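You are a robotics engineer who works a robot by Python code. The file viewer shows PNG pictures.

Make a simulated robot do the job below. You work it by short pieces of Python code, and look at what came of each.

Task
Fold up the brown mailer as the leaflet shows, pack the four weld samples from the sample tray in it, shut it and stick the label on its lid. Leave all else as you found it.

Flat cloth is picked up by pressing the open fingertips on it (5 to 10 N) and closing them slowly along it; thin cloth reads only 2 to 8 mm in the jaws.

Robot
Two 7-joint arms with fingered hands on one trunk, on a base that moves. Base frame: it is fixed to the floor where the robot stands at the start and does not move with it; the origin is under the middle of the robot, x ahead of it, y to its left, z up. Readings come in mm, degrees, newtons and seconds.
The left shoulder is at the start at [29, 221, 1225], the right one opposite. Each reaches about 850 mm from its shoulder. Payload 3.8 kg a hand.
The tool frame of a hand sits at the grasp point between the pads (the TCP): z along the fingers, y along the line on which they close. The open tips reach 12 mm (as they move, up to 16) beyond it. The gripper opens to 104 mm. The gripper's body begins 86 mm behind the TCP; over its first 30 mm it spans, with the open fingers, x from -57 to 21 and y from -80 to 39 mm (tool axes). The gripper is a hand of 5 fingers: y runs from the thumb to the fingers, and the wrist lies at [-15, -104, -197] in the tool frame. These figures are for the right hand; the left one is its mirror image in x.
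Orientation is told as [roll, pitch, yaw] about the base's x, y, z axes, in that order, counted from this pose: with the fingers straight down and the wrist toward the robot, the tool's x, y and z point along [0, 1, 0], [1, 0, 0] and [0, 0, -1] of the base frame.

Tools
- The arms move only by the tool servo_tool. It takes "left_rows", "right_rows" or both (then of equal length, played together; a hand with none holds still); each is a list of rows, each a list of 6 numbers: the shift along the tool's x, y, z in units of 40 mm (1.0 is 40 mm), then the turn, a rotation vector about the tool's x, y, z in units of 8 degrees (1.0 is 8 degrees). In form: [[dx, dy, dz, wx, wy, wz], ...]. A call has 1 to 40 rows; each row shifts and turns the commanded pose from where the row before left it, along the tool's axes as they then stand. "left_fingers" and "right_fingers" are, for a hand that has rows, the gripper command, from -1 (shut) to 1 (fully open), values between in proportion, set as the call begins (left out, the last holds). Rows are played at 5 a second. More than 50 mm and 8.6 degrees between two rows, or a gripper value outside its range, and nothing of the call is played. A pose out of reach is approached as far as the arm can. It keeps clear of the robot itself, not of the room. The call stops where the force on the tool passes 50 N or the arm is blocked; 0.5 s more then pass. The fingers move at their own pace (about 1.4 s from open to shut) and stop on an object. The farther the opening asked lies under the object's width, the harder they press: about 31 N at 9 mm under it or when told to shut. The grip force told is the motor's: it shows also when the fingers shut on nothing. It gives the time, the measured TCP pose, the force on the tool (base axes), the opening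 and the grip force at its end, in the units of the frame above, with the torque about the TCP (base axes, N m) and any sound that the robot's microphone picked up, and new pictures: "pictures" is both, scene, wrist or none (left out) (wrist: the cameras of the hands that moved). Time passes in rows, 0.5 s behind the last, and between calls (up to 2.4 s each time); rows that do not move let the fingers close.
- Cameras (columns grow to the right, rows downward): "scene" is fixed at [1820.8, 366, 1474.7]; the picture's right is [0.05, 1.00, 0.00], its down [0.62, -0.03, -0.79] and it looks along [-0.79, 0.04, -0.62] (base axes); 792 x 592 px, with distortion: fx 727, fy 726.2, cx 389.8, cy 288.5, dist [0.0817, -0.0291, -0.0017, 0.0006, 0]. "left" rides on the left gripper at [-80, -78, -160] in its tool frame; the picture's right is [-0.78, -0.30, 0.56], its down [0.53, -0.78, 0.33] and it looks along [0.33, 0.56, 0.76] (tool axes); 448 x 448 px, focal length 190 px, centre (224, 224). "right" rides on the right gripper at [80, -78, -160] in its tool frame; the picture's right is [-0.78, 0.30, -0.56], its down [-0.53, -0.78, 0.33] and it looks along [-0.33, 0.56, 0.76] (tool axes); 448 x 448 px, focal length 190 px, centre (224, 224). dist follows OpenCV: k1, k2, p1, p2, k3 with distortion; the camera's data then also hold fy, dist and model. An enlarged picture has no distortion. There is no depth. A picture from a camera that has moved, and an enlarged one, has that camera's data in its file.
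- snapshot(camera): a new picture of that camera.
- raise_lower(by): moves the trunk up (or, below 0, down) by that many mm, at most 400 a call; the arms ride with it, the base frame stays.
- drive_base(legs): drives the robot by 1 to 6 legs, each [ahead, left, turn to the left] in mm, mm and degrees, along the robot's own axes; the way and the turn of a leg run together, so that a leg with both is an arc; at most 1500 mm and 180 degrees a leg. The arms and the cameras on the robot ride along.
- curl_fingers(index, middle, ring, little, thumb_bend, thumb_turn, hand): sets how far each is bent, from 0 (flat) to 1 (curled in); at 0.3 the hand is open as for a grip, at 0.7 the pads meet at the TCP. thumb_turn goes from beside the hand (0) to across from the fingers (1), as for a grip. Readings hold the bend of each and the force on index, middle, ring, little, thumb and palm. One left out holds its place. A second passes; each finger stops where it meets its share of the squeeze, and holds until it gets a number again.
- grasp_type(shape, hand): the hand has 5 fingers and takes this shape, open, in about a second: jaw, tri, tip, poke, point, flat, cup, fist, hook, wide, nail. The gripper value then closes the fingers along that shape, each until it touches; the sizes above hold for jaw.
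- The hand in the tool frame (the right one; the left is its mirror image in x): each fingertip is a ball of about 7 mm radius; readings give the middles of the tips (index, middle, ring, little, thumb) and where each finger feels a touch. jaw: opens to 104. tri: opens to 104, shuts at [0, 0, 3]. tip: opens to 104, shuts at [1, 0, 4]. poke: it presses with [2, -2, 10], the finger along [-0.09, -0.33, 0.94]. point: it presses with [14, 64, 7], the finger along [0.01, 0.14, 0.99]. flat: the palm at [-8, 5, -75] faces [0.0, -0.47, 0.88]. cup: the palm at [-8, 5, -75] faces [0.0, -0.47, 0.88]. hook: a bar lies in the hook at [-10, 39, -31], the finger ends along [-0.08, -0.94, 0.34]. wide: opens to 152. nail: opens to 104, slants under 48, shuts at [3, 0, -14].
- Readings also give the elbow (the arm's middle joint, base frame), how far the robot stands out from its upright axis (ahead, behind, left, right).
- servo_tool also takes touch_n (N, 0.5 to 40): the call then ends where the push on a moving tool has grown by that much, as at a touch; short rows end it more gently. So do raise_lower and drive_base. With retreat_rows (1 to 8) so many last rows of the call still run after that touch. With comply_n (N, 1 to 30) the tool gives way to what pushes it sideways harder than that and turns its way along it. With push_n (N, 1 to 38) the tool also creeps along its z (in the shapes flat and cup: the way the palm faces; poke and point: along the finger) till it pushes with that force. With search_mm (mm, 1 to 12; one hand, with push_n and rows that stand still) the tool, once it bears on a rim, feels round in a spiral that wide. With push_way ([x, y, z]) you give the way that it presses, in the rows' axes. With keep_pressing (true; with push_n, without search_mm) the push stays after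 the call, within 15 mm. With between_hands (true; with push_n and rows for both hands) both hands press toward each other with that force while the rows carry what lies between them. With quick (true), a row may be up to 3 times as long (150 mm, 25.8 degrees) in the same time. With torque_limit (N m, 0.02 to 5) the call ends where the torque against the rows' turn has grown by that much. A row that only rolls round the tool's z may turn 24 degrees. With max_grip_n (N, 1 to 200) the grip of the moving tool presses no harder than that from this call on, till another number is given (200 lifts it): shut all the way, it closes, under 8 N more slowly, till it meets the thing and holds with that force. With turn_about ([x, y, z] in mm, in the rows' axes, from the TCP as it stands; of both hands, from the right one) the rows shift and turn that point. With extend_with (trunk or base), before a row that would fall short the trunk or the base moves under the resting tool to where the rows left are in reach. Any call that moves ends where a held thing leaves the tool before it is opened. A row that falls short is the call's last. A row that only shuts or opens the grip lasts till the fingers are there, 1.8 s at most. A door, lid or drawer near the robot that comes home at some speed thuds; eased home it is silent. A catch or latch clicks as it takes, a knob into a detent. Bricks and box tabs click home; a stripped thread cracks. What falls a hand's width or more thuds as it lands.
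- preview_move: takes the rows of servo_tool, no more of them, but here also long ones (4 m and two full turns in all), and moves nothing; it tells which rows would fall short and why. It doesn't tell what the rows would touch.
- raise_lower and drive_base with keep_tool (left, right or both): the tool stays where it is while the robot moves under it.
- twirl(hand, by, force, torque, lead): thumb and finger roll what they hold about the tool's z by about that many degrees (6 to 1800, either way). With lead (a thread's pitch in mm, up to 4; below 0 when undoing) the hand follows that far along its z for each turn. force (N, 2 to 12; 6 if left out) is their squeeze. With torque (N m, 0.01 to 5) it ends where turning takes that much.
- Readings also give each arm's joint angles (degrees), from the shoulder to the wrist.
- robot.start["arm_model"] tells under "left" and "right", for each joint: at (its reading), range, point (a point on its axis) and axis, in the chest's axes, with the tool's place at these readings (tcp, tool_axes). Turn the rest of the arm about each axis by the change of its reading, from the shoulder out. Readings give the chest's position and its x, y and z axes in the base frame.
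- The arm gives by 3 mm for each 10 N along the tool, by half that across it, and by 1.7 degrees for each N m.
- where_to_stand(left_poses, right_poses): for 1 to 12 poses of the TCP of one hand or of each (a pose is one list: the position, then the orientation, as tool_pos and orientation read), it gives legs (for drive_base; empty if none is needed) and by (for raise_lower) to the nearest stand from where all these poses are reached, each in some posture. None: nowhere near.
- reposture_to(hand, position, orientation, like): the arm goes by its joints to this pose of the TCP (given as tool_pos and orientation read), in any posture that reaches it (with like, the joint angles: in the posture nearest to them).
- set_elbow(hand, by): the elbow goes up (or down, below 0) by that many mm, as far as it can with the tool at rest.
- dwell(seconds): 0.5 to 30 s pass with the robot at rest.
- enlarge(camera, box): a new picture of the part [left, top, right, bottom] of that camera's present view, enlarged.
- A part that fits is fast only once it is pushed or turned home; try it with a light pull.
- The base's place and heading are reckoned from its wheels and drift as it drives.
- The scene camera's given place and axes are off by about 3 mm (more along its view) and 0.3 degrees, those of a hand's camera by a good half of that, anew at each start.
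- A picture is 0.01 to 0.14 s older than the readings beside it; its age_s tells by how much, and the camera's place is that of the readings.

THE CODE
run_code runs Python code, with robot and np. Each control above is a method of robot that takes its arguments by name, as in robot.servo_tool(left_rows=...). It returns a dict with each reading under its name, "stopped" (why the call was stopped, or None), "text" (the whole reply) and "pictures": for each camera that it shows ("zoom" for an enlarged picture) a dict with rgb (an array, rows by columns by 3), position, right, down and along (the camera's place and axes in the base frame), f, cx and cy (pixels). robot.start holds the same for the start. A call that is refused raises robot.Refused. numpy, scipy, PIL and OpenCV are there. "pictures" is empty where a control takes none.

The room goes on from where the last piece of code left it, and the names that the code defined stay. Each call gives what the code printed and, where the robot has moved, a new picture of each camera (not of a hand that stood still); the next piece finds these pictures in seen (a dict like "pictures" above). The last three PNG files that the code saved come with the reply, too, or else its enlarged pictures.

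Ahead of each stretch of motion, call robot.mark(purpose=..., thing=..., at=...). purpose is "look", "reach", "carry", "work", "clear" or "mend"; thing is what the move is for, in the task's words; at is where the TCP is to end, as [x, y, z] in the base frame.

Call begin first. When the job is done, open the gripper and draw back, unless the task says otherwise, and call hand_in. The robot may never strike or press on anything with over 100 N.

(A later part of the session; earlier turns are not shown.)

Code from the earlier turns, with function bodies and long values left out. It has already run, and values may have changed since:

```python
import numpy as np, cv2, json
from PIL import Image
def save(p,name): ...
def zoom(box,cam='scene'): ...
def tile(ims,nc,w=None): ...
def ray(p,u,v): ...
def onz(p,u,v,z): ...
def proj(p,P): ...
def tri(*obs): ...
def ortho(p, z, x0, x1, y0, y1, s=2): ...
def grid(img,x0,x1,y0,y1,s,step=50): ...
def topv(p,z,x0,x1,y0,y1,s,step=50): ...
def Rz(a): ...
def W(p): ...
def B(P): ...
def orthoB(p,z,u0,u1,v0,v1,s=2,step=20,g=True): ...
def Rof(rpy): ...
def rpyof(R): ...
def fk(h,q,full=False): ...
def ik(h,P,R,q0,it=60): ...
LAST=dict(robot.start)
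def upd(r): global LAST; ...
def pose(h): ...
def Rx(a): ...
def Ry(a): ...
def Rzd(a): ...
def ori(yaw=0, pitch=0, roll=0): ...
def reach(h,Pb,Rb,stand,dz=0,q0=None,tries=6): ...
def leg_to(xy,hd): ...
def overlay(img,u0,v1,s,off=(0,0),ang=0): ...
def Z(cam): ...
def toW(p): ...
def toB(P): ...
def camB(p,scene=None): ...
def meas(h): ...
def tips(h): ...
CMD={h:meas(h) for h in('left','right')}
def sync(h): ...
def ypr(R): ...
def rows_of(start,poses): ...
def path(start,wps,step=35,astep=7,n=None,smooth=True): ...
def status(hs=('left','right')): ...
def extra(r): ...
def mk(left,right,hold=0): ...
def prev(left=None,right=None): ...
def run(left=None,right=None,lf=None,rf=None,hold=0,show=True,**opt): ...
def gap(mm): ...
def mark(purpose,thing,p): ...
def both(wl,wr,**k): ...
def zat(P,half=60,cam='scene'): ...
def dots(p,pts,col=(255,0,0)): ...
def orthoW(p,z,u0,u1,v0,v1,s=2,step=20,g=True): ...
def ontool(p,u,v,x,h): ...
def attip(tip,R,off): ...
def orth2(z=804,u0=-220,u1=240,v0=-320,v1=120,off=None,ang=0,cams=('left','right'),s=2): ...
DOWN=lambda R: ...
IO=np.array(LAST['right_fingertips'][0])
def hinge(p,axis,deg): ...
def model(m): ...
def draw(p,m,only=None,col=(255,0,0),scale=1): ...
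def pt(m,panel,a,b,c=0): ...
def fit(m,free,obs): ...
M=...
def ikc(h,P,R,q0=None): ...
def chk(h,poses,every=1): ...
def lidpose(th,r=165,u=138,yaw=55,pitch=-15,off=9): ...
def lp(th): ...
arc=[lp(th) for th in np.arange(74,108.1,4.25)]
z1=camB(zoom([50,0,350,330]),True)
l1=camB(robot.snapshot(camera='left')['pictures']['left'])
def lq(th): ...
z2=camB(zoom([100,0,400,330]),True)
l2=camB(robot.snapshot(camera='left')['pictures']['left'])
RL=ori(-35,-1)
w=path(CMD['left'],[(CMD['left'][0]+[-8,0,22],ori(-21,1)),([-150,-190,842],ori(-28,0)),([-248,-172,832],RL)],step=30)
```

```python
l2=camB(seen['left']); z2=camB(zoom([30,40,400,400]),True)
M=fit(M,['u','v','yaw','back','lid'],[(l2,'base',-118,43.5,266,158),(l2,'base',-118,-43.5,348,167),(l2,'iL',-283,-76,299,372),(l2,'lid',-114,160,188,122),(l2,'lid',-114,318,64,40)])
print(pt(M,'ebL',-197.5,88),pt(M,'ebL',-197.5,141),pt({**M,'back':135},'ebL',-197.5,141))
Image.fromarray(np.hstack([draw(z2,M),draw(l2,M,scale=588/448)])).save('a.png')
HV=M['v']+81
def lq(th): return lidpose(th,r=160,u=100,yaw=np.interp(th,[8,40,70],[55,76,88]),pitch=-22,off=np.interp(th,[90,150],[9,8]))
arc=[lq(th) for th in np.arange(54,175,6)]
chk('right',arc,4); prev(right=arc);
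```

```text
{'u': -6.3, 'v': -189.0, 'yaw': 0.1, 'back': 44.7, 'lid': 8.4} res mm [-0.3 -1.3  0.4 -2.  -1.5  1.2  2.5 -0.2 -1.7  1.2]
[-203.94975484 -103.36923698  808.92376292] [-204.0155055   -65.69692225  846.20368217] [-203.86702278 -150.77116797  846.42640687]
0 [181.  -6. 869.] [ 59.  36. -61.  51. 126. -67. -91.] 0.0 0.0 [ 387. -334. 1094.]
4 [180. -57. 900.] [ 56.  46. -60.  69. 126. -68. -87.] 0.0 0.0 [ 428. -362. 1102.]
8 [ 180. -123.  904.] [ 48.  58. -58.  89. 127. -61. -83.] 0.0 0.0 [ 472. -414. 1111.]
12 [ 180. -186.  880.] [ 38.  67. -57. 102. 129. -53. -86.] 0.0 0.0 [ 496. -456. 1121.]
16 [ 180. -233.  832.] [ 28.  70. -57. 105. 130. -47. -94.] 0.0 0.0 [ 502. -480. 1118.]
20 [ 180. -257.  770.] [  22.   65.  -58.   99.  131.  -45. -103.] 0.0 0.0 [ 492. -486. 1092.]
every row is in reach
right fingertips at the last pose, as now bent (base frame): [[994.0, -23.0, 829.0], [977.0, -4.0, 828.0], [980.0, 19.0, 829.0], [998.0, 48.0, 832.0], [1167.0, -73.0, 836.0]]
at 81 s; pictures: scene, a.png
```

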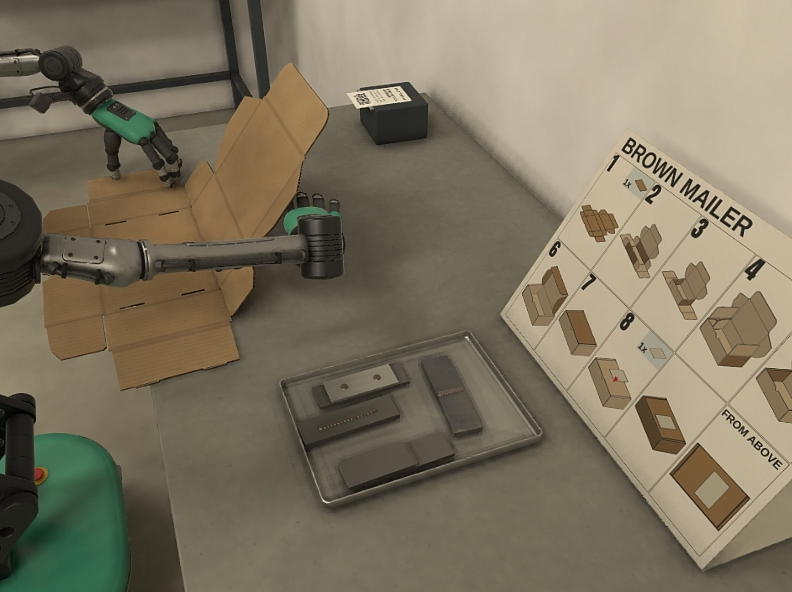

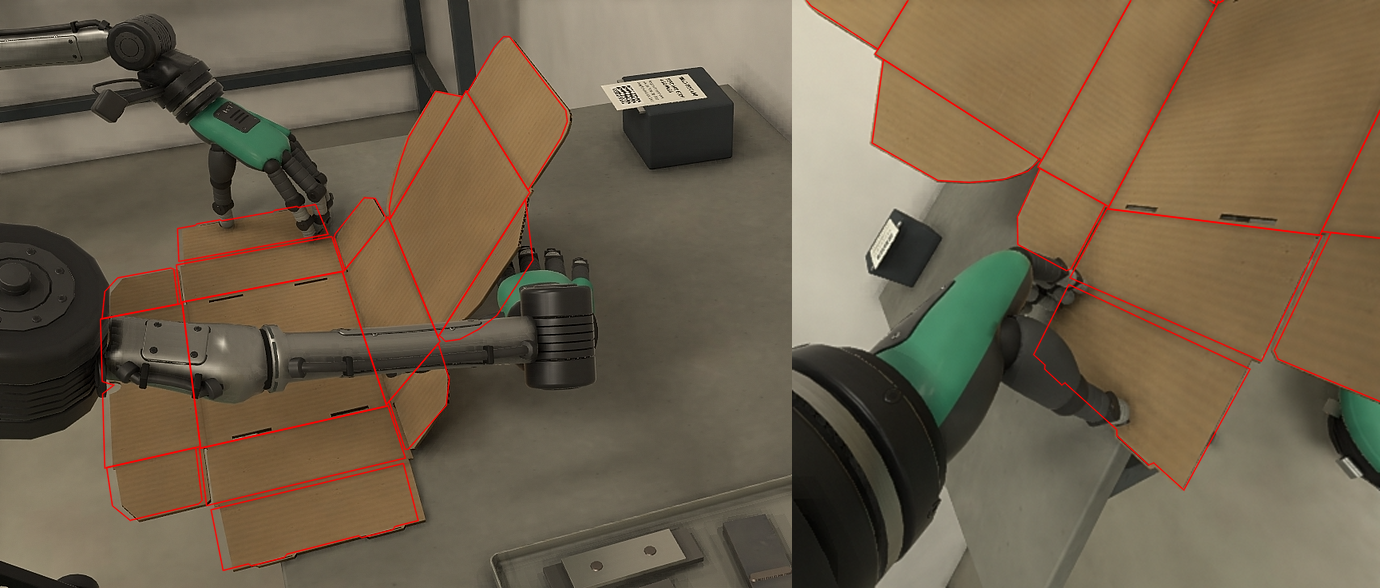

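```python
sync('left')
LT=np.array(LAST['left_fingertips'][4]); RL=ori(-30,-1.2)
mark('work','brown mailer (hold its side flap)',[-250,-170,813])
r=run(left=path(CMD['left'],[attip(tips('left')[4],RL,LT)],n=3),hold=1,push_n=16,keep_pressing=True)
mark('work','back wall and lid of the mailer',lq(170)[0])
r=run(right=[lq(th) for th in np.arange(54,139,6)],hold=3)
z1=camB(zoom([0,40,370,400]),True); l1=camB(robot.snapshot(camera='left')['pictures']['left'])
m={**M,'back':132,'lid':12}
Image.fromarray(np.hstack([draw(z1,m),draw(l1,m,scale=588/448)])).save('a.png')
```

```text
>> None | left_still pressing with: 16 | left_touch: [-, [10.1, 57.3, 10.8], -, -, [0.0, -55.2, 9.0]] | left joints allow a turn about the tool's z of: [180.0, -140.0]
left tcp [-250.  -168.7  812.9] ypr [-30.4  -1.2  -0.3] cmd-err [0. 0. 0.] F [ 0.7 -0.1 14.9] gap 94.7 ff [0.1, 6.9, 0.1, 0.0, 8.0, 0.0] elbow [-400. -574. 1004.] q [ -8.  42.  -4. 114.  50. -57. -15.]
    idx [-218.7 -126.4  810.5] mid [-231.6 -115.2  810.5] ring [-247.  -108.3  813.8] thumb [-278.  -213.8  809.6]
  >> None | left_mean force: [0.63, 2.01, 14.99] | left_still pressing with: 16 | left_touch: [-, [11.4, 50.9, 11.9], -, -, [-0.9, -57.8, 9.7]] | right_mean force: [-0.2, 0.41, 1.18] | right_touch: [[14.9, 95.6, -21.9], -, -, -, -] | right joints allow a turn about the tool's z of: [40.0, -130.0]
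right tcp [ 179.1 -210.2  858.8] ypr [ 88.  -22.1   0. ] cmd-err [-0.9  1.8  0.5] F [0.1 0.4 1.2] gap 167.2 ff [1.0, 0.0, 0.0, 0.0, 0.0, 0.0] elbow [ 502. -467. 1126.] q [ 36.  70. -61. 104. 132. -49. -91.]
    idx [  97.7 -218.3  919.3] mid [  89.5 -196.1  916.9] ring [  98.4 -173.9  917.7] thumb [ 249.4 -321.4  923.4]
at 86 s; pictures: scene, right, left, a.png
```

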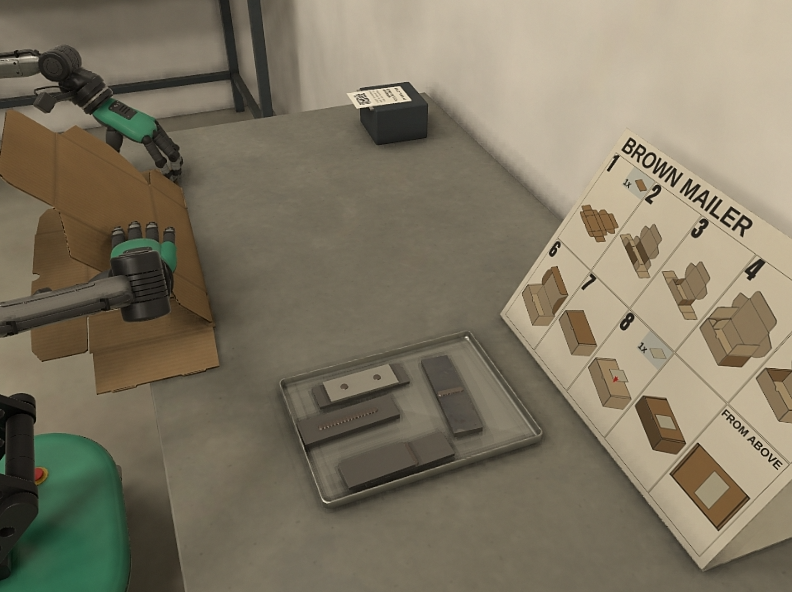

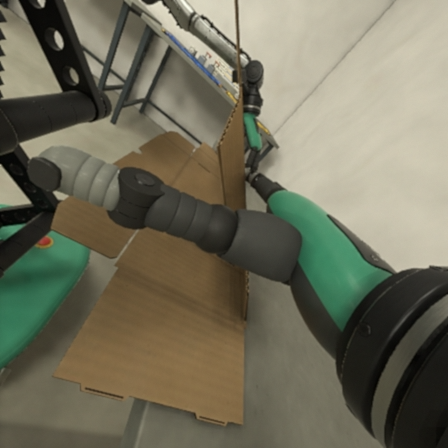

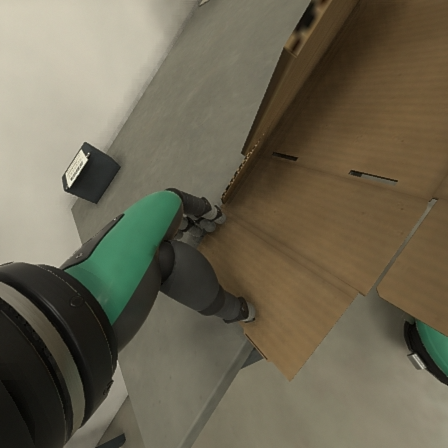

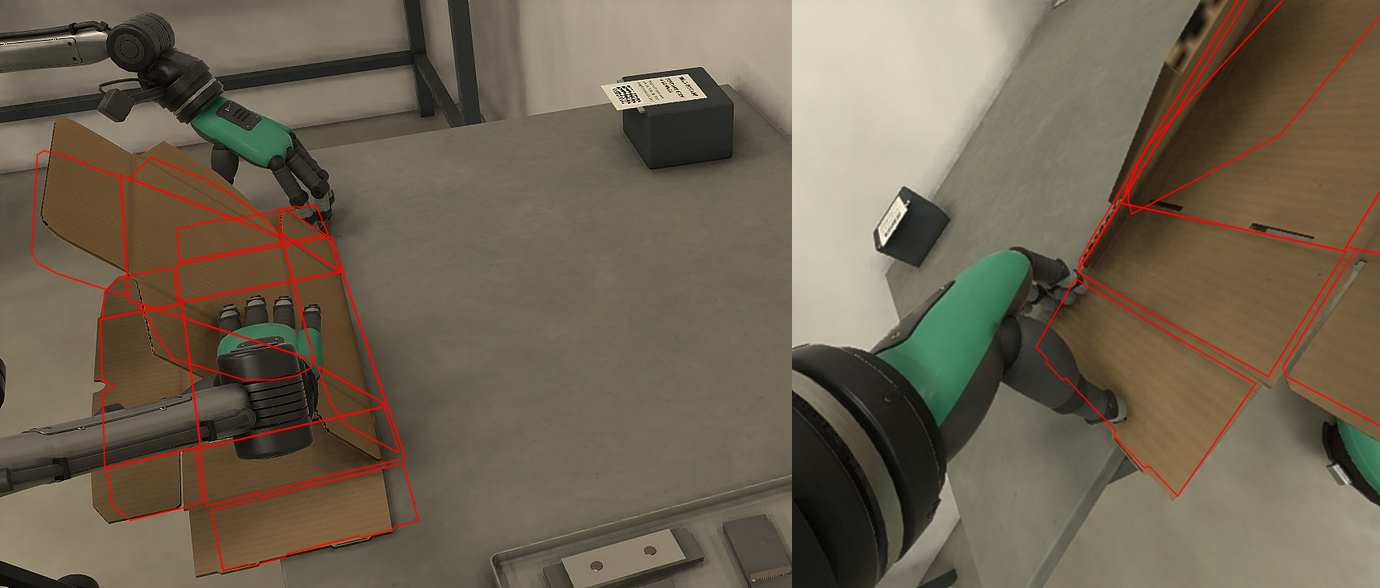

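```python
r1=camB(seen['right'])
for px in [(98,104),(0,125)]:
    o,d=ray(r1,*px); print([np.round(o+d*(x-o[0])/d[0]) for x in (-120,-100,0,50)])
M=fit({**M,'back':130,'lid':10},['u','v','yaw','back','lid'],[(l1,'base',-118,43.5,285,156),(l1,'base',-118,-43.5,372,176),(l1,'iL',-283,-76,291,380),(r1,'iR',283,-76,54,375),(r1,'iR',283,76,243,422),(r1,'iR',284.5,43,213,420),(z1,'lid',-114,318,133,153),(z1,'lid',114,318,135,279),(z1,'ebR',197.5,88,378,456)])
for b in(140,150,160,170,175): print(b,pt({**M,'back':b,'lid':min(10,180-b)},'tuck',90,390).round(),pt({**M,'back':b,'lid':min(10,180-b)},'tuck',-90,390).round())
Image.fromarray(np.hstack([draw(z1,M),draw(r1,M,scale=588/448)])).save('a.png')
```

```text
[array([-120., -476.,  778.]), array([-100., -468.,  787.]), array([   0., -426.,  833.]), array([  50., -405.,  856.])]
[array([-120., -631.,  604.]), array([-100., -615.,  621.]), array([   0., -537.,  708.]), array([  50., -498.,  751.])]
{'u': -1.5, 'v': -200.9, 'yaw': -2.3, 'back': 112.9, 'lid': 29.1} res mm [ 0.7 -7.8  5.2 -8.6  5.6 -7.1  2.2 -5.6  2.1 -0.1  0.7 -6.6  2.5  0.9
 -1.7 -0.6 -1.4  4.9]
140 [  81. -383.  970.] [ -99. -376.  970.]
150 [  80. -408.  922.] [-100. -401.  922.]
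160 [  80. -424.  871.] [-100. -417.  871.]
170 [  79. -431.  818.] [-101. -424.  818.]
175 [  79. -432.  811.] [-101. -425.  811.]
at 86 s; pictures: a.png
```

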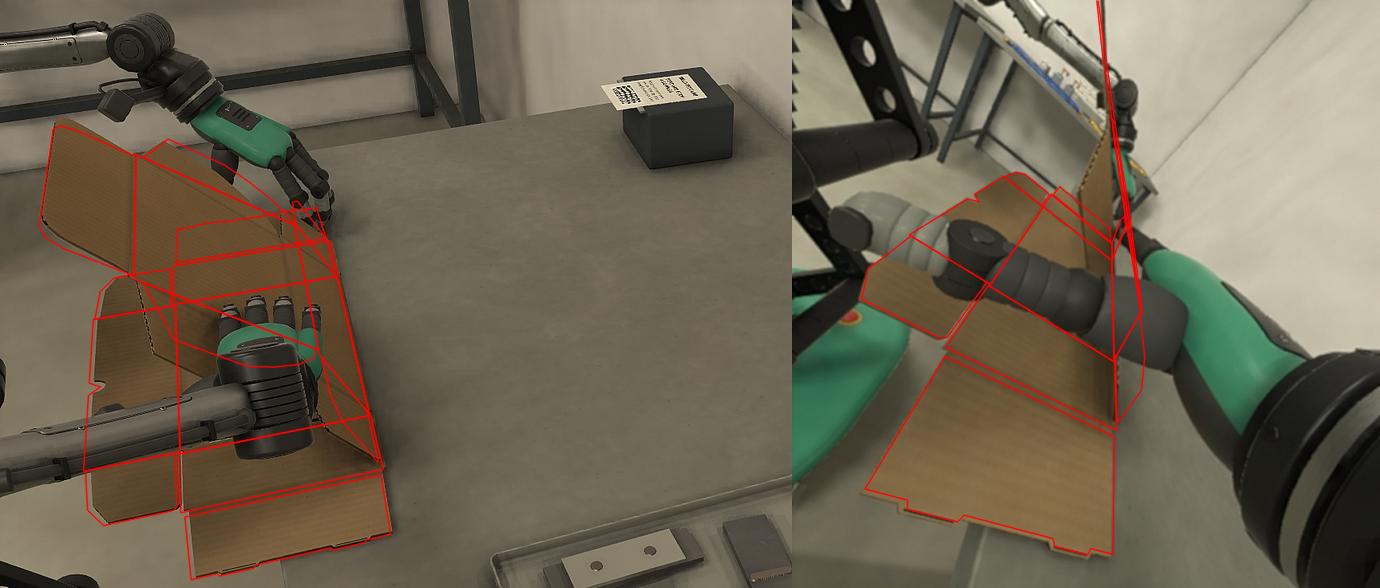

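```python
HV=-121
def lq2(th,r): return lidpose(th,r=r,u=98,yaw=88,pitch=-22,off=10)
seq=[(138,146),(142,136),(146,126),(150,115),(154,103),(157,92),(160,81),(163,72),(167,69),(171,68),(174,68)]
r=run(right=[lq2(*s) for s in seq],hold=3)
z1=camB(zoom([0,100,330,420]),True); l1=camB(robot.snapshot(camera='left')['pictures']['left'])
m={**M,'back':172,'lid':5}
Image.fromarray(np.hstack([draw(z1,m),draw(l1,m,scale=588/448)])).save('a.png')
```

```text
>> None | left_mean force: [0.05, 2.8, 16.76] | left_still pressing with: 16 | left_touch: [-, [11.0, 52.2, 10.0], -, -, [-1.7, -57.5, 9.8]] | right_mean force: [0.94, 3.15, 22.51] | right_touch: [[12.0, 103.9, -39.9], [-8.0, 106.6, -18.4], -, -, -] | right joints allow a turn about the tool's z of: [50.0, -110.0]
right tcp [ 175.6 -175.2  775.4] ypr [ 87.4 -24.7   0. ] cmd-err [-2.4  3.  13.2] F [ 2.2  2.4 23.7] gap 171.1 ff [12.9, 2.4, 0.0, 0.0, 0.1, 6.9] elbow [ 458. -436. 1069.] q [  34.   54.  -61.   81.  133.  -54. -103.]
    idx [  94.9 -180.8  857.6] mid [  86.3 -159.   842. ] ring [  98.  -138.2  837.9] thumb [ 247.6 -287.2  836.6]
at 89 s; pictures: scene, right, a.png
```

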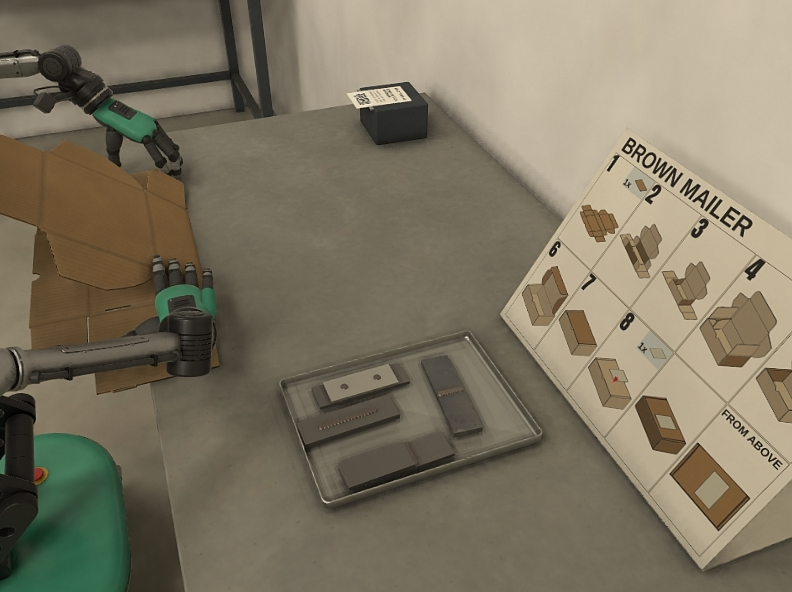

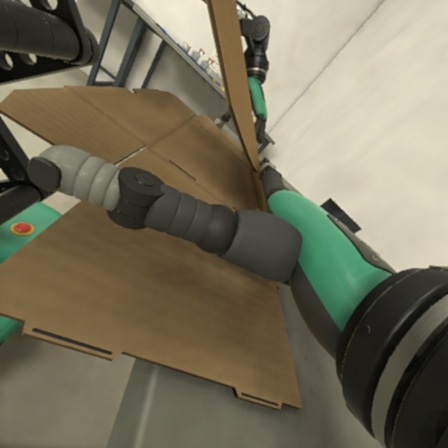

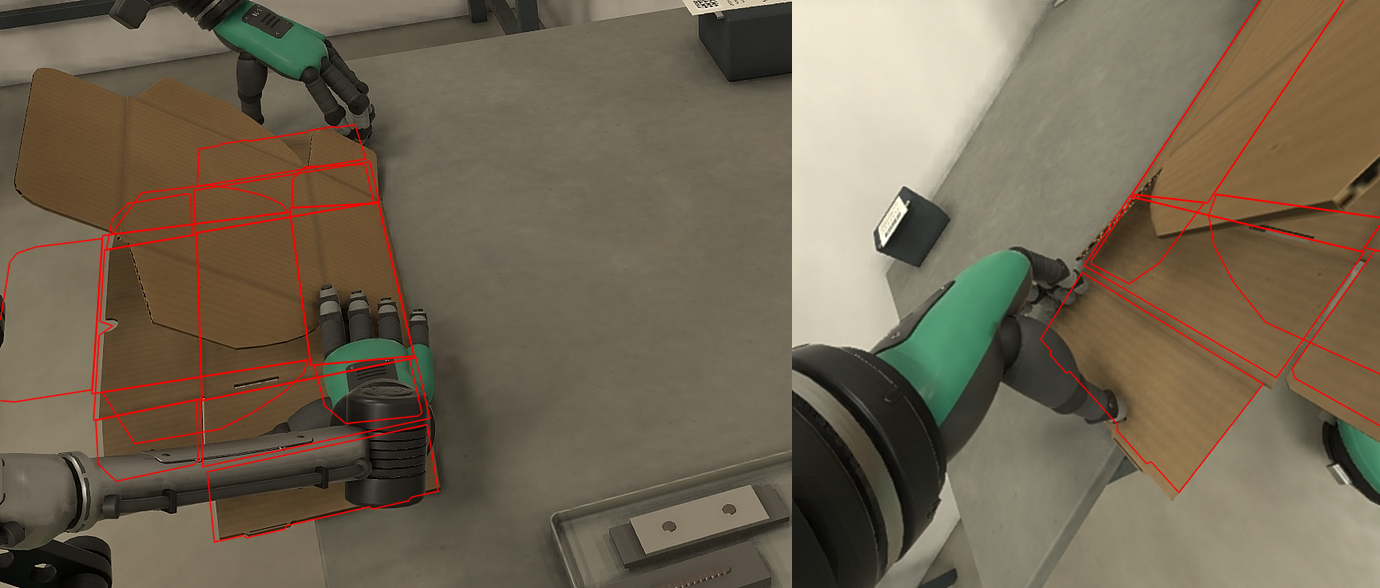

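```python
zstop=z1; lstop=l1; rstop=camB(seen['right'])
mark('clear','back wall and lid of the mailer',lq2(80,72)[0])
r=run(right=[lq2(*s) for s in [(160,68),(148,68),(138,70),(128,72),(118,72)]],hold=3)
r=run(right=[lq2(*s) for s in [(108,72),(98,72),(88,72)]],hold=3)
z1=camB(zoom([30,20,400,400]),True); l1=camB(robot.snapshot(camera='left')['pictures']['left'])
m={**M,'back':88,'lid':5}
Image.fromarray(np.hstack([draw(z1,m),draw(l1,m,scale=588/448)])).save('a.png')
m={**M,'back':140,'lid':8}
Image.fromarray(np.hstack([draw(zstop,m),draw(lstop,m,scale=588/448)])).save('b.png')
```

```text
>> stopped in row 4 (right hand): the held thing left the tool; the commanded pose is now the measured one | left_still pressing with: 16 | left_touch: [-, [10.3, 50.9, 11.0], -, -, [-1.2, -59.1, 9.9]] | right_touch: [[12.6, 98.1, -26.0], -, -, -, -] | right joints allow a turn about the tool's z of: [50.0, -110.0] | stopped in row 4 (right hand): the held thing left the tool; the commanded pose is now the measured one
right tcp [ 177.7 -165.   789.3] ypr [ 87.3 -23.6   0.4] cmd-err [0. 0. 0.] F [0.1 2.1 3.4] gap 168.5 ff [3.5, 0.0, 0.0, 0.1, 0.0, 0.0] elbow [ 457. -431. 1072.] q [ 36.  55. -61.  82. 131. -55. -99.]
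    idx [  97.8 -170.9  855.4] mid [  88.9 -149.8  848.7] ring [  98.9 -127.6  850.1] thumb [ 248.6 -276.5  852.7]
  >> None | left_mean force: [0.65, 2.3, 15.5] | left_still pressing with: 16 | left_touch: [-, [10.6, 50.6, 11.0], -, -, [-1.1, -58.0, 10.5]] | right_mean force: [0.06, 0.59, 0.16] | right_touch: [[18.4, 85.2, -38.2], -, -, -, -] | right joints allow a turn about the tool's z of: [50.0, -100.0]
right tcp [177.  -99.7 815.5] ypr [ 88.2 -21.4   0. ] cmd-err [-1.  -0.6 -1.3] F [-1.   1.1 -0.2] gap 166.0 ff [0.6, 0.0, 0.0, 0.0, 0.0, 0.1] elbow [ 427. -389. 1072.] q [ 46.  47. -61.  70. 126. -62. -95.]
    idx [  97.  -107.9  872.6] mid [ 85.8 -85.9 871.5] ring [ 95.4 -63.6 873.4] thumb [ 247.  -210.6  881. ]
at 91 s; pictures: scene, right, a.png, b.png
```

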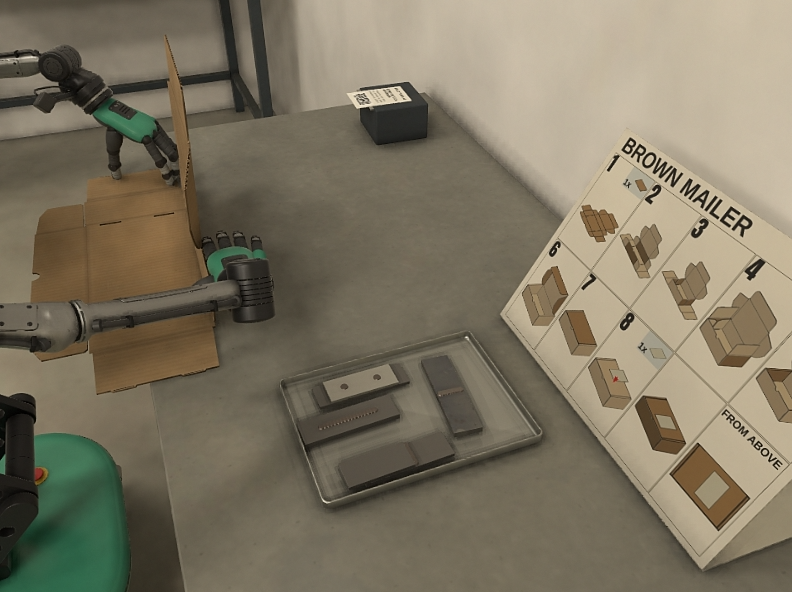

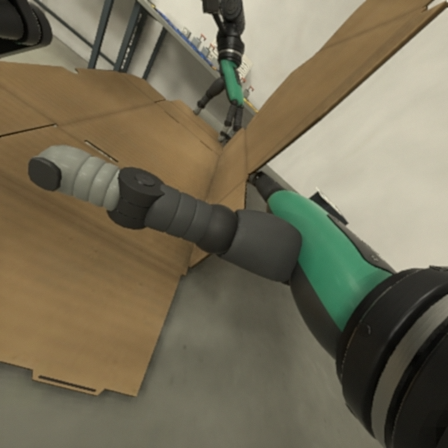

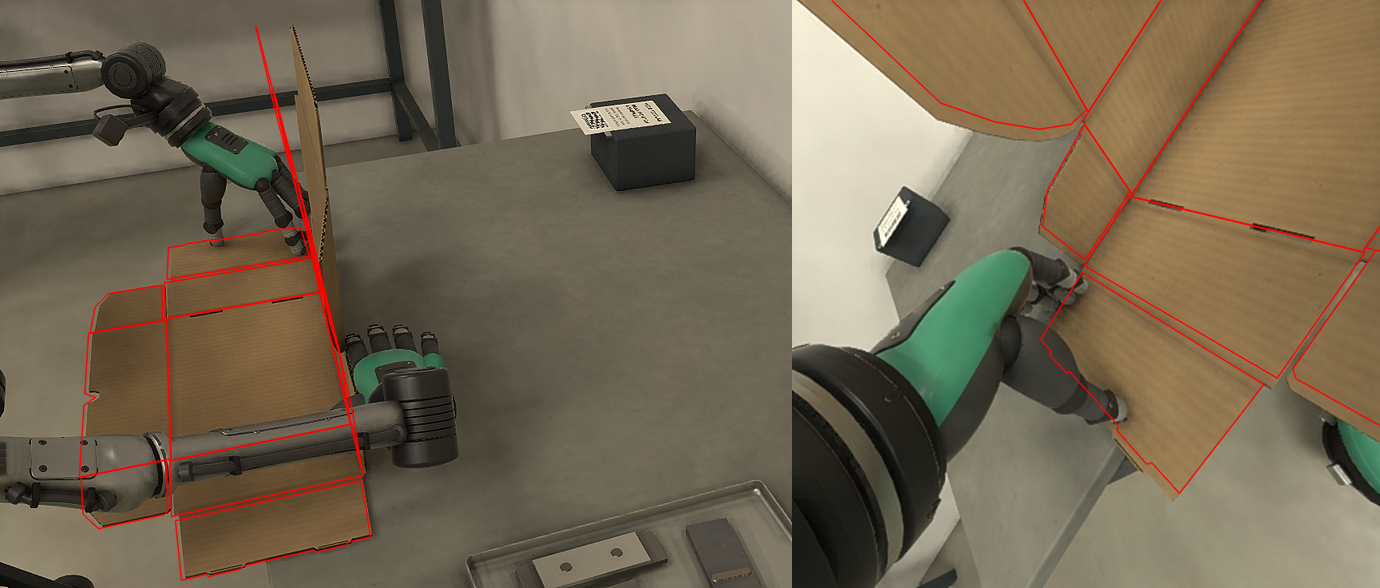

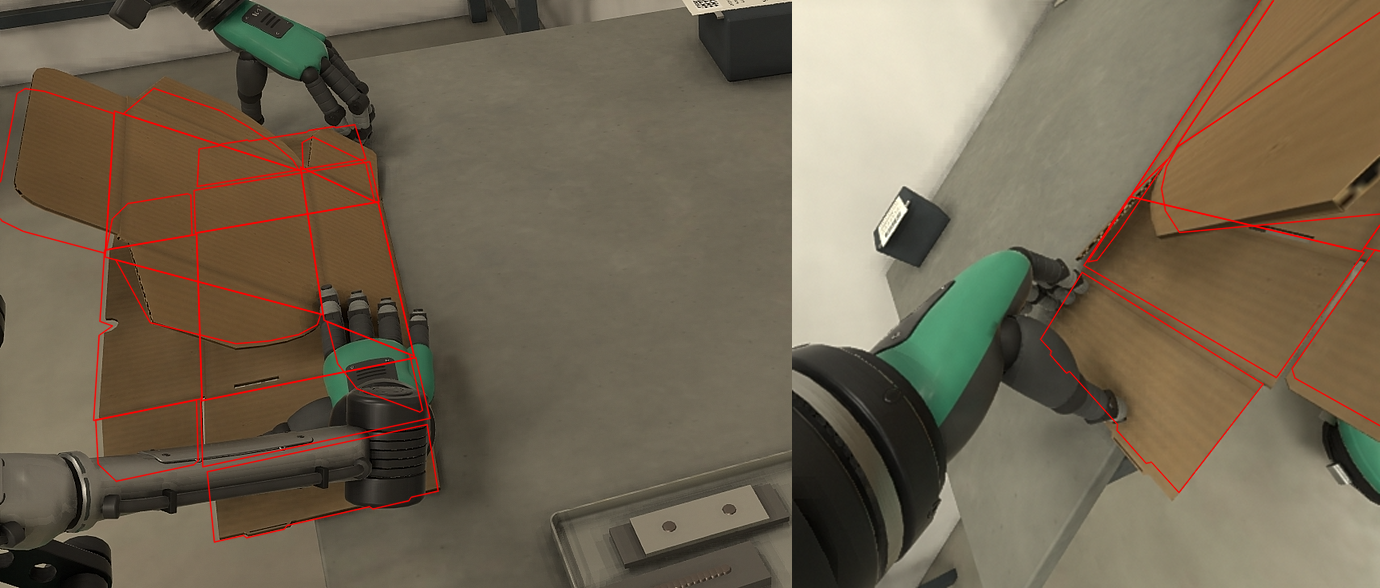

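```python
for i in range(2):
    r=upd(robot.dwell(seconds=5)); print(r['t'],r['right_finger forces'],r.get('right_mean force'))
```

```text
96.3 [0.6, 0.0, 0.0, 0.0, 0.0, 0.0] [-0.05, 0.63, 0.05]
101.3 [0.6, 0.0, 0.0, 0.1, 0.0, 0.0] [-0.1, 0.47, 0.1]
at 101 s; pictures: scene
```

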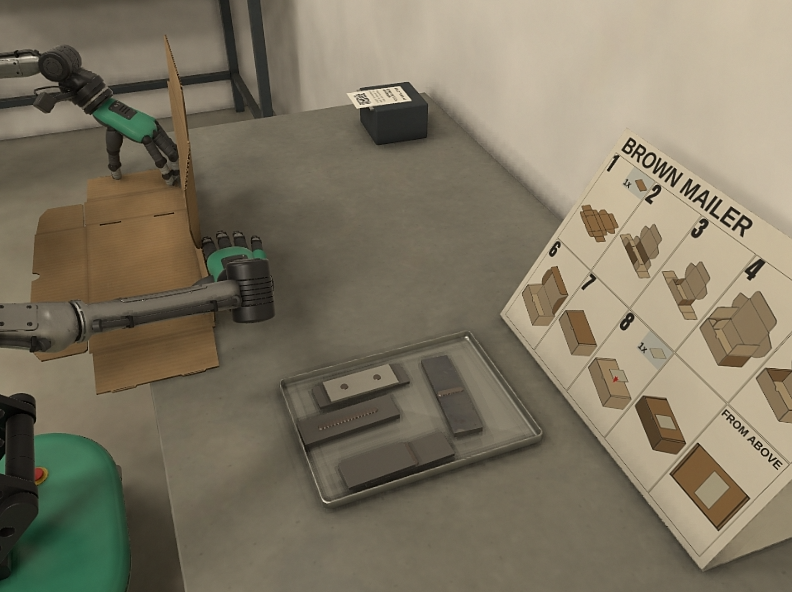

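```python
sync('left');sync('right')
mark('clear','back wall of the mailer',[320,-150,830])
wr=[attip([110,-78,872],ori(88,-22),IO),attip([215,-80,872],ori(85,-20),IO),attip([245,-135,870],ori(75,-15),IO)]
wl=[(CMD['left'][0]+[0,0,22],ori(-31,-1)),([-200,-160,850],ori(-42,0))]
r=run(**both(wl,wr,step=25))
mark('reach','front wall of the mailer',meas('right')[0]+[0,-65,0])
r=upd(robot.drive_base(legs=[[-65,0,0]])); extra(r); sync('left');sync('right'); status()
z1=camB(zoom([30,20,400,400]),True); l1=camB(robot.snapshot(camera='left')['pictures']['left']); r1=camB(robot.snapshot(camera='right')['pictures']['right'])
m={**M,'back':68,'lid':2,'wR':15}
Image.fromarray(np.hstack([draw(z1,m),draw(l1,m,scale=588/448),draw(r1,m,scale=588/448)])).save('a.png')
```

```text
>> None | left joints allow a turn about the tool's z of: [180.0, -140.0] | right joints allow a turn about the tool's z of: [40.0, -110.0]
left tcp [-200.6 -162.7  841. ] ypr [-42.   -0.6  -0.2] cmd-err [-0.6 -2.7 -9. ] F [ 0.7 -0.1 -0.3] gap 90.4 ff [0.0, 0.0, 0.1, 0.0, 0.0, 0.0] elbow [-402. -539. 1008.] q [  1.  43. -11. 116.  54. -63. -19.]
    idx [-161.2 -128.   836.3] mid [-173.2 -116.9  838.1] ring [-185.6 -104.1  841.4] thumb [-236.  -202.1  837.7]
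right tcp [ 330.7 -146.5  819.1] ypr [ 75.  -15.2   0.1] cmd-err [-0.7 -0.9 -2.2] F [0.8 0.7 0.3] gap 165.9 ff [0.0, 0.0, 0.1, 0.1, 0.0, 0.1] elbow [ 499. -467. 1128.] q [ 35.  69. -56.  80. 135. -57. -97.]
    idx [ 244.3 -136.5  868.5] mid [ 239.8 -110.8  864.8] ring [253.9 -91.2 867.6] thumb [ 366.3 -268.3  892.4]
left tcp [-200.1 -228.4  840. ] ypr [-42.   -0.6  -0.2] cmd-err [0. 0. 0.] F [-0.1  0.3  0.2] gap 90.4 ff [0.0, 0.0, 0.0, 0.0, 0.1, 0.1] elbow [-405. -604. 1009.] q [  1.  43. -11. 116.  54. -63. -19.]
    idx [-160.7 -193.8  835.3] mid [-172.7 -182.6  837.1] ring [-185.  -169.9  840.4] thumb [-235.5 -267.9  836.7]
right tcp [ 331.6 -211.1  817.6] ypr [ 75.  -15.1   0.1] cmd-err [0. 0. 0.] F [0.  1.  0.6] gap 165.9 ff [0.0, 0.0, 0.1, 0.0, 0.0, 0.1] elbow [ 498. -530. 1125.] q [ 35.  69. -56.  80. 135. -57. -97.]
    idx [ 245.1 -201.2  866.9] mid [ 240.5 -175.4  863.2] ring [ 254.7 -155.8  866. ] thumb [ 367.1 -332.9  891. ]
at 106 s; pictures: scene, right, left, a.png
```

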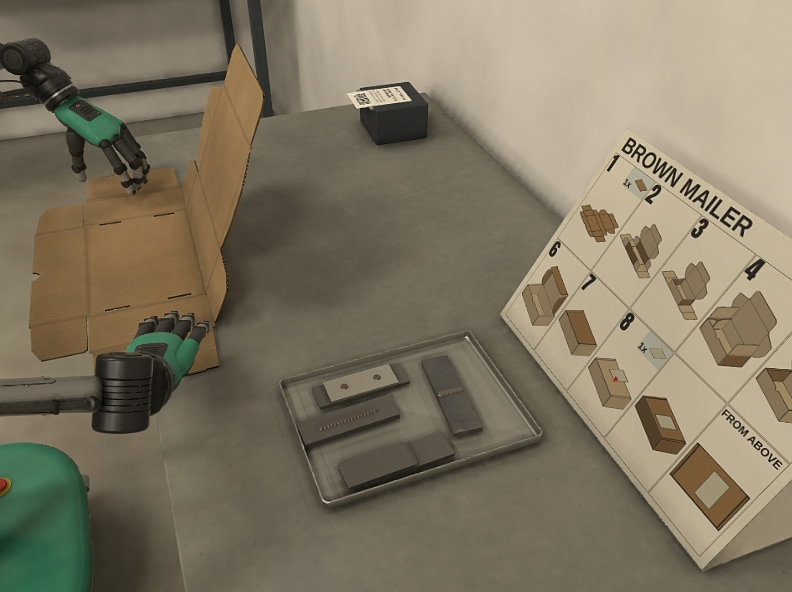

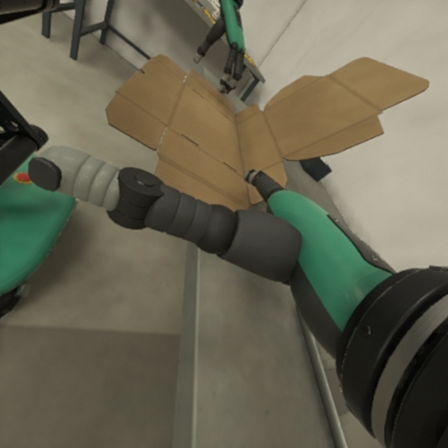

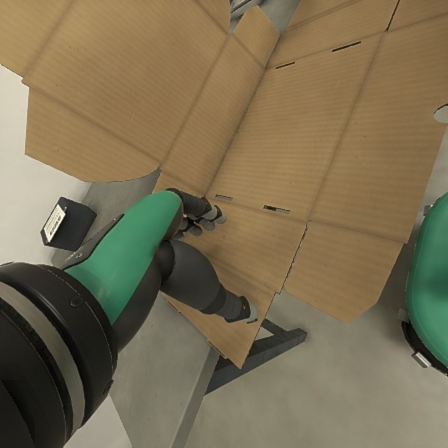

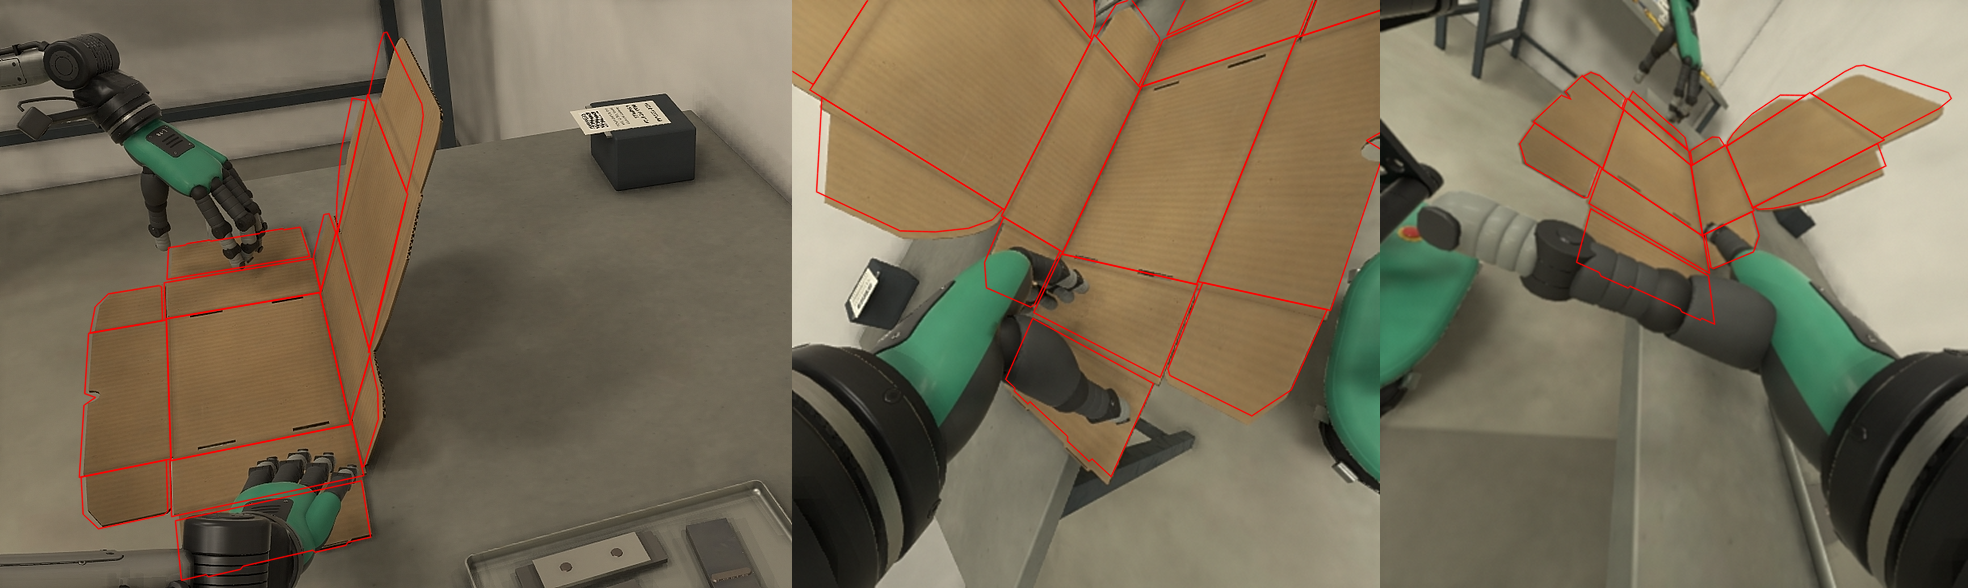

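```python
M.update(u=-2,v=-200.5,yaw=-2.3,z=804.5,back=65,lid=2,wR=15)
FT=np.array([(12.2,95.9,-24.7),(-10.2,106.6,-20.1),(-32.7,97.4,-24.1),(-55.2,75.2,-36.0)])
def pushpose(m,panel,a,b,R,ref,ft=FT,c=-10,use=None):
    T=model(m)[1][panel]; n=T[:3,2]
    P=(T@np.array([a,b,c,1.]))[:3]-R@ft[ref]
    idx=use if use is not None else range(len(ft))
    d=max((ft[i]-ft[ref])@R.T@n for i in idx)
    return (P-n*d,R)
def fw(th):
    R=ori(np.interp(th,[20,95],[50,25]),-10)
    return pushpose({**M,'front':th},'front',75,-81-np.interp(th,[60,110],[62,58]),R,2)
f0=fw(0); f0=(f0[0]-[0,0,13],f0[1])
print(f0[0]+FT@f0[1].T)
RL=ori(-72,-1.2)
wr=[attip([235,-330,860],ori(65,-12),IO),attip([170,-408,825],ori(55,-10),IO),(f0[0]+[25,-35,0],f0[1])]
wl=[([-120,-200,848],ori(-58,-1)),([-48,-181,835],RL)]
mv=both(wl,wr,step=28); prev(**mv)
arc=[f0]+[fw(t) for t in np.arange(4,141,8)]
chk('right',mv['right']+arc,4)
prev(right=mv['right']+arc);
```

```text
[[  39.55099272 -381.80658311  773.96618967]
 [  45.26538334 -357.36040288  771.29410951]
 [  67.2007333  -346.39468294  773.63577728]
 [  99.99424341 -344.54004116  781.5       ]]
right hand would fall short: row 16 (row 16: the arm would meet the robot's body; short by 14.0 mm and 1.0 degrees; no clear posture reaches the last pose from here; it does with the base 0.0 mm ahead and 100.0 to the left; it does with the tool turned by [-14.0, 5.0, 3.0] degrees about the base axes; with extend_with the robot looks for a place from which the rows are in reach)
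left fingertips at the last pose, as now bent (base frame): [[874.0, 37.0, 832.0], [864.0, 50.0, 834.0], [854.0, 65.0, 837.0], [844.0, 77.0, 853.0], [785.0, -20.0, 832.0]]
right fingertips at the last pose, as now bent (base frame): [[1009.0, -178.0, 776.0], [1008.0, -153.0, 772.0], [1024.0, -135.0, 775.0], [1055.0, -124.0, 783.0], [1112.0, -322.0, 814.0]]
0 [ 331. -238.  818.] [ 28.  74. -53.  87. 137. -52. -97.] 0.0 0.0 [ 511. -553. 1141.]
4 [ 324. -335.  816.] [   5.   95.  -49.  110.  160.  -31. -114.] 0.1 0.1 [ 529. -592. 1228.]
8 [ 286. -423.  801.] [  62.  102. -118.  126.  162.  -14. -124.] 0.1 0.1 [ 528. -650. 1234.]
10 [ 251. -450.  784.] [  84.  103. -145.  131.  162.   -4. -128.] 4.5 0.5 [ 525. -664. 1211.]
12 [ 212. -459.  766.] [  75.   89. -145.  131.  110.   15.  -72.] 0.1 0.0 [ 528. -599. 1196.]
16 [ 116. -430.  733.] [  72.   55. -144.  126.  136.   42.  -76.] 0.0 0.0 [ 464. -452. 1136.]
20 [ 112. -434.  777.] [  76.   60. -145.  136.  143.   44.  -84.] 0.1 0.0 [ 480. -467. 1154.]
24 [  97. -417.  813.] [  80.   54. -145.  142.  153.   60.  -80.] 0.1 0.0 [ 460. -437. 1159.]
28 [  80. -389.  824.] [  68.   53. -127.  141.  162.   70.  -84.] 1.5 0.5 [ 452. -443. 1124.]
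29 [  79. -381.  823.] [  52.   57. -110.  140.  162.   67.  -94.] 2.0 0.7 [ 465. -483. 1097.]
30 [  79. -373.  822.] [  36.   59.  -93.  139.  162.   64. -103.] 3.7 1.2 [ 470. -520. 1075.]
31 [  79. -365.  820.] [  26.   58.  -82.  138.  162.   62. -108.] 6.7 2.2 [ 468. -542. 1062.]
32 [  80. -357.  818.] [  26.   58.  -81.  137.  162.   61. -109.] 9.5 3.2 [ 467. -541. 1060.]
33 [  80. -350.  814.] [  29.   58.  -84.  136.  162.   60. -107.] 11.6 3.9 [ 466. -531. 1064.]
34 [  80. -344.  809.] [  34.   57.  -88.  134.  162.   59. -105.] 12.8 4.4 [ 465. -520. 1069.]
right hand would fall short: row 16, 17, 21, 22, 23, 24, 25, 26, 27, 28, 29, 30, 31, 32, 33, 34, 35 (row 16: the arm would meet the robot's body; short by 14.0 mm and 1.0 degrees; another posture of the arm reaches the last pose; with extend_with the robot looks for a place from which the rows are in reach)
right fingertips at the last pose, as now bent (base frame): [[931.0, -47.0, 852.0], [940.0, -23.0, 848.0], [962.0, -14.0, 851.0], [995.0, -17.0, 859.0], [963.0, -221.0, 890.0]]
at 106 s; pictures: scene
```

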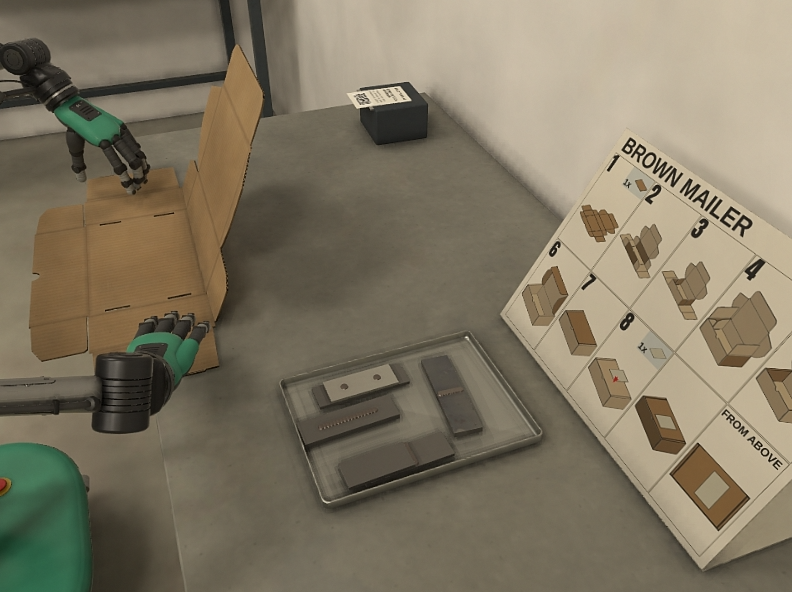

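```python
def sh(ps,d): return [(p+np.array(d,float),r) for p,r in ps]
def fw(th):
    R=ori(np.interp(th,[20,95],[42,25]),-8)
    return pushpose({**M,'front':th},'front',85,-81-np.interp(th,[60,110],[62,58]),R,2)
f0=fw(0); f0=(f0[0]-[0,0,13],f0[1])
for D in (90,120):
    wr=sh([attip([215,-350,860],ori(55,-10),IO),attip([140,-405,825],ori(45,-8),IO),(f0[0]+[15,-28,0],f0[1])],[0,D,0])
    ps=path(CMD['right'],wr,step=28)+sh([f0]+[fw(t) for t in np.arange(4,141,8)],[0,D,0])
    print(D); chk('right',ps,5); prev(right=ps)
    for yw in (50,60,70):
        p=attip([185,-92+D,850],ori(yw,5),IO); print(yw,[np.round(x) for x in ikc('right',*p)])
```

```text
90
0 [ 326. -236.  818.] [ 28.  76. -54.  90. 136. -47. -94.] 0.0 0.0 [ 513. -556. 1146.]
5 [ 268. -337.  812.] [ -1.  94. -46. 124. 132.  -4. -76.] 0.1 0.1 [ 529. -590. 1223.]
8 [ 211. -371.  786.] [-64. 128.   0. 131. 126.  37. -48.] 19.1 2.1 [ 464. -434. 1266.]
9 [ 192. -373.  776.] [-64. 143.   0. 131. 131.  49. -40.] 60.5 6.5 [ 408. -384. 1287.]
10 [ 172. -375.  764.] [-64. 145.   4. 131. 136.  52. -43.] 97.7 10.4 [ 399. -379. 1289.]
11 [ 151. -376.  750.] [-64. 145.   8. 131. 141.  54. -46.] 136.8 14.4 [ 398. -378. 1290.]
12 [ 130. -376.  735.] [-64. 145.  12. 130. 144.  57. -48.] 176.7 18.4 [ 396. -377. 1291.]
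13 [ 115. -348.  735.] [-64. 145.  15. 127. 148.  53. -47.] 177.9 18.1 [ 395. -376. 1291.]
14 [ 115. -349.  753.] [-64. 145.  15. 129. 149.  52. -48.] 151.4 15.6 [ 395. -376. 1291.]
15 [ 115. -350.  762.] [-64. 145.  15. 130. 150.  52. -49.] 137.4 14.3 [ 395. -376. 1291.]
16 [ 115. -350.  772.] [-64. 145.  15. 131. 151.  51. -50.] 122.3 12.8 [ 395. -376. 1291.]
17 [ 112. -350.  782.] [-64. 145.  16. 133. 154.  52. -51.] 112.4 11.9 [ 394. -376. 1292.]
18 [ 109. -347.  791.] [-64. 145.  17. 134. 157.  53. -51.] 102.3 10.9 [ 394. -376. 1292.]
19 [ 107. -343.  801.] [-64. 145.  19. 135. 160.  54. -52.] 92.5 10.0 [ 393. -376. 1292.]
20 [ 104. -337.  809.] [-64. 145.  20. 135. 162.  54. -52.] 84.5 9.4 [ 393. -375. 1293.]
21 [ 101. -330.  816.] [-64. 145.  21. 136. 162.  55. -53.] 81.1 10.1 [ 392. -375. 1293.]
22 [  99. -324.  820.] [-64. 145.  22. 136. 162.  56. -53.] 81.8 11.5 [ 392. -375. 1293.]
23 [  96. -316.  824.] [-64. 145.  23. 135. 162.  56. -53.] 84.8 13.3 [ 391. -375. 1294.]
24 [  93. -309.  826.] [-64. 145.  25. 135. 162.  57. -53.] 90.0 15.4 [ 391. -375. 1294.]
25 [  90. -301.  827.] [-64. 145.  26. 135. 162.  58. -53.] 97.6 17.7 [ 390. -374. 1294.]
26 [  89. -293.  827.] [-64. 145.  27. 134. 162.  57. -53.] 99.4 18.6 [ 390. -374. 1295.]
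27 [  90. -285.  825.] [-64. 145.  27. 132. 162.  56. -53.] 98.3 18.4 [ 390. -374. 1295.]
28 [  90. -277.  824.] [-64. 145.  27. 131. 162.  55. -53.] 98.4 18.3 [ 390. -374. 1295.]
29 [  90. -269.  821.] [-64. 145.  27. 129. 162.  53. -52.] 100.1 18.3 [ 390. -374. 1295.]
30 [  91. -262.  817.] [-64. 145.  27. 128. 162.  52. -52.] 103.4 18.2 [ 390. -374. 1295.]
31 [  91. -256.  813.] [-64. 145.  27. 126. 162.  51. -52.] 108.4 18.3 [ 390. -374. 1295.]
every row is in reach
right fingertips at the last pose, as now bent (base frame): [[913.0, 42.0, 853.0], [922.0, 65.0, 848.0], [944.0, 74.0, 852.0], [977.0, 71.0, 861.0], [943.0, -131.0, 895.0]]
50 [array([ 75.,  46., -91.,  64., 107., -44., -42.]), np.float64(0.0), np.float64(0.0), array([ 422., -400., 1151.])]
60 [array([ 73.,  39., -86.,  50., 113., -54., -62.]), np.float64(0.0), np.float64(0.0), array([ 394., -382., 1140.])]
70 [array([ 74.,  26., -81.,  24., 116., -66., -83.]), np.float64(0.0), np.float64(0.0), array([ 333., -353., 1136.])]
120
0 [ 323. -230.  819.] [ 30.  75. -55.  90. 135. -46. -92.] 0.0 0.0 [ 512. -553. 1145.]
5 [ 252. -320.  806.] [ 28.  88. -72. 123.  77.  -7. -21.] 0.1 0.1 [ 527. -588. 1196.]
10 [ 152. -346.  751.] [  9.  67. -61. 123.   3. -25.  43.] 0.0 0.0 [ 496. -584. 1091.]
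15 [ 115. -320.  772.] [ 16.  61. -63. 124.  10. -33.  39.] 0.2 0.0 [ 479. -563. 1070.]
20 [ 101. -300.  816.] [ 17.  58. -59. 130.   8. -47.  46.] 0.2 0.0 [ 470. -556. 1058.]
25 [  89. -263.  827.] [ 20.  50. -57. 126.   8. -56.  49.] 0.1 0.0 [ 443. -538. 1032.]
30 [  91. -226.  813.] [ 24.  47. -57. 118.  11. -53.  45.] 0.1 0.0 [ 431. -522. 1027.]
every row is in reach
right fingertips at the last pose, as now bent (base frame): [[903.0, 70.0, 853.0], [913.0, 94.0, 848.0], [935.0, 102.0, 852.0], [968.0, 100.0, 861.0], [934.0, -103.0, 896.0]]
50 [array([ 74.,  38., -89.,  51., 110., -48., -49.]), np.float64(0.0), np.float64(0.0), array([ 390., -379., 1144.])]
60 [array([ 74.,  27., -83.,  28., 115., -59., -71.]), np.float64(0.0), np.float64(0.0), array([ 340., -355., 1136.])]
70 [array([ 75.,  18., -81.,  11., 117., -66., -88.]), np.float64(11.0), np.float64(3.0), array([ 295., -341., 1140.])]
at 106 s; pictures: scene
```

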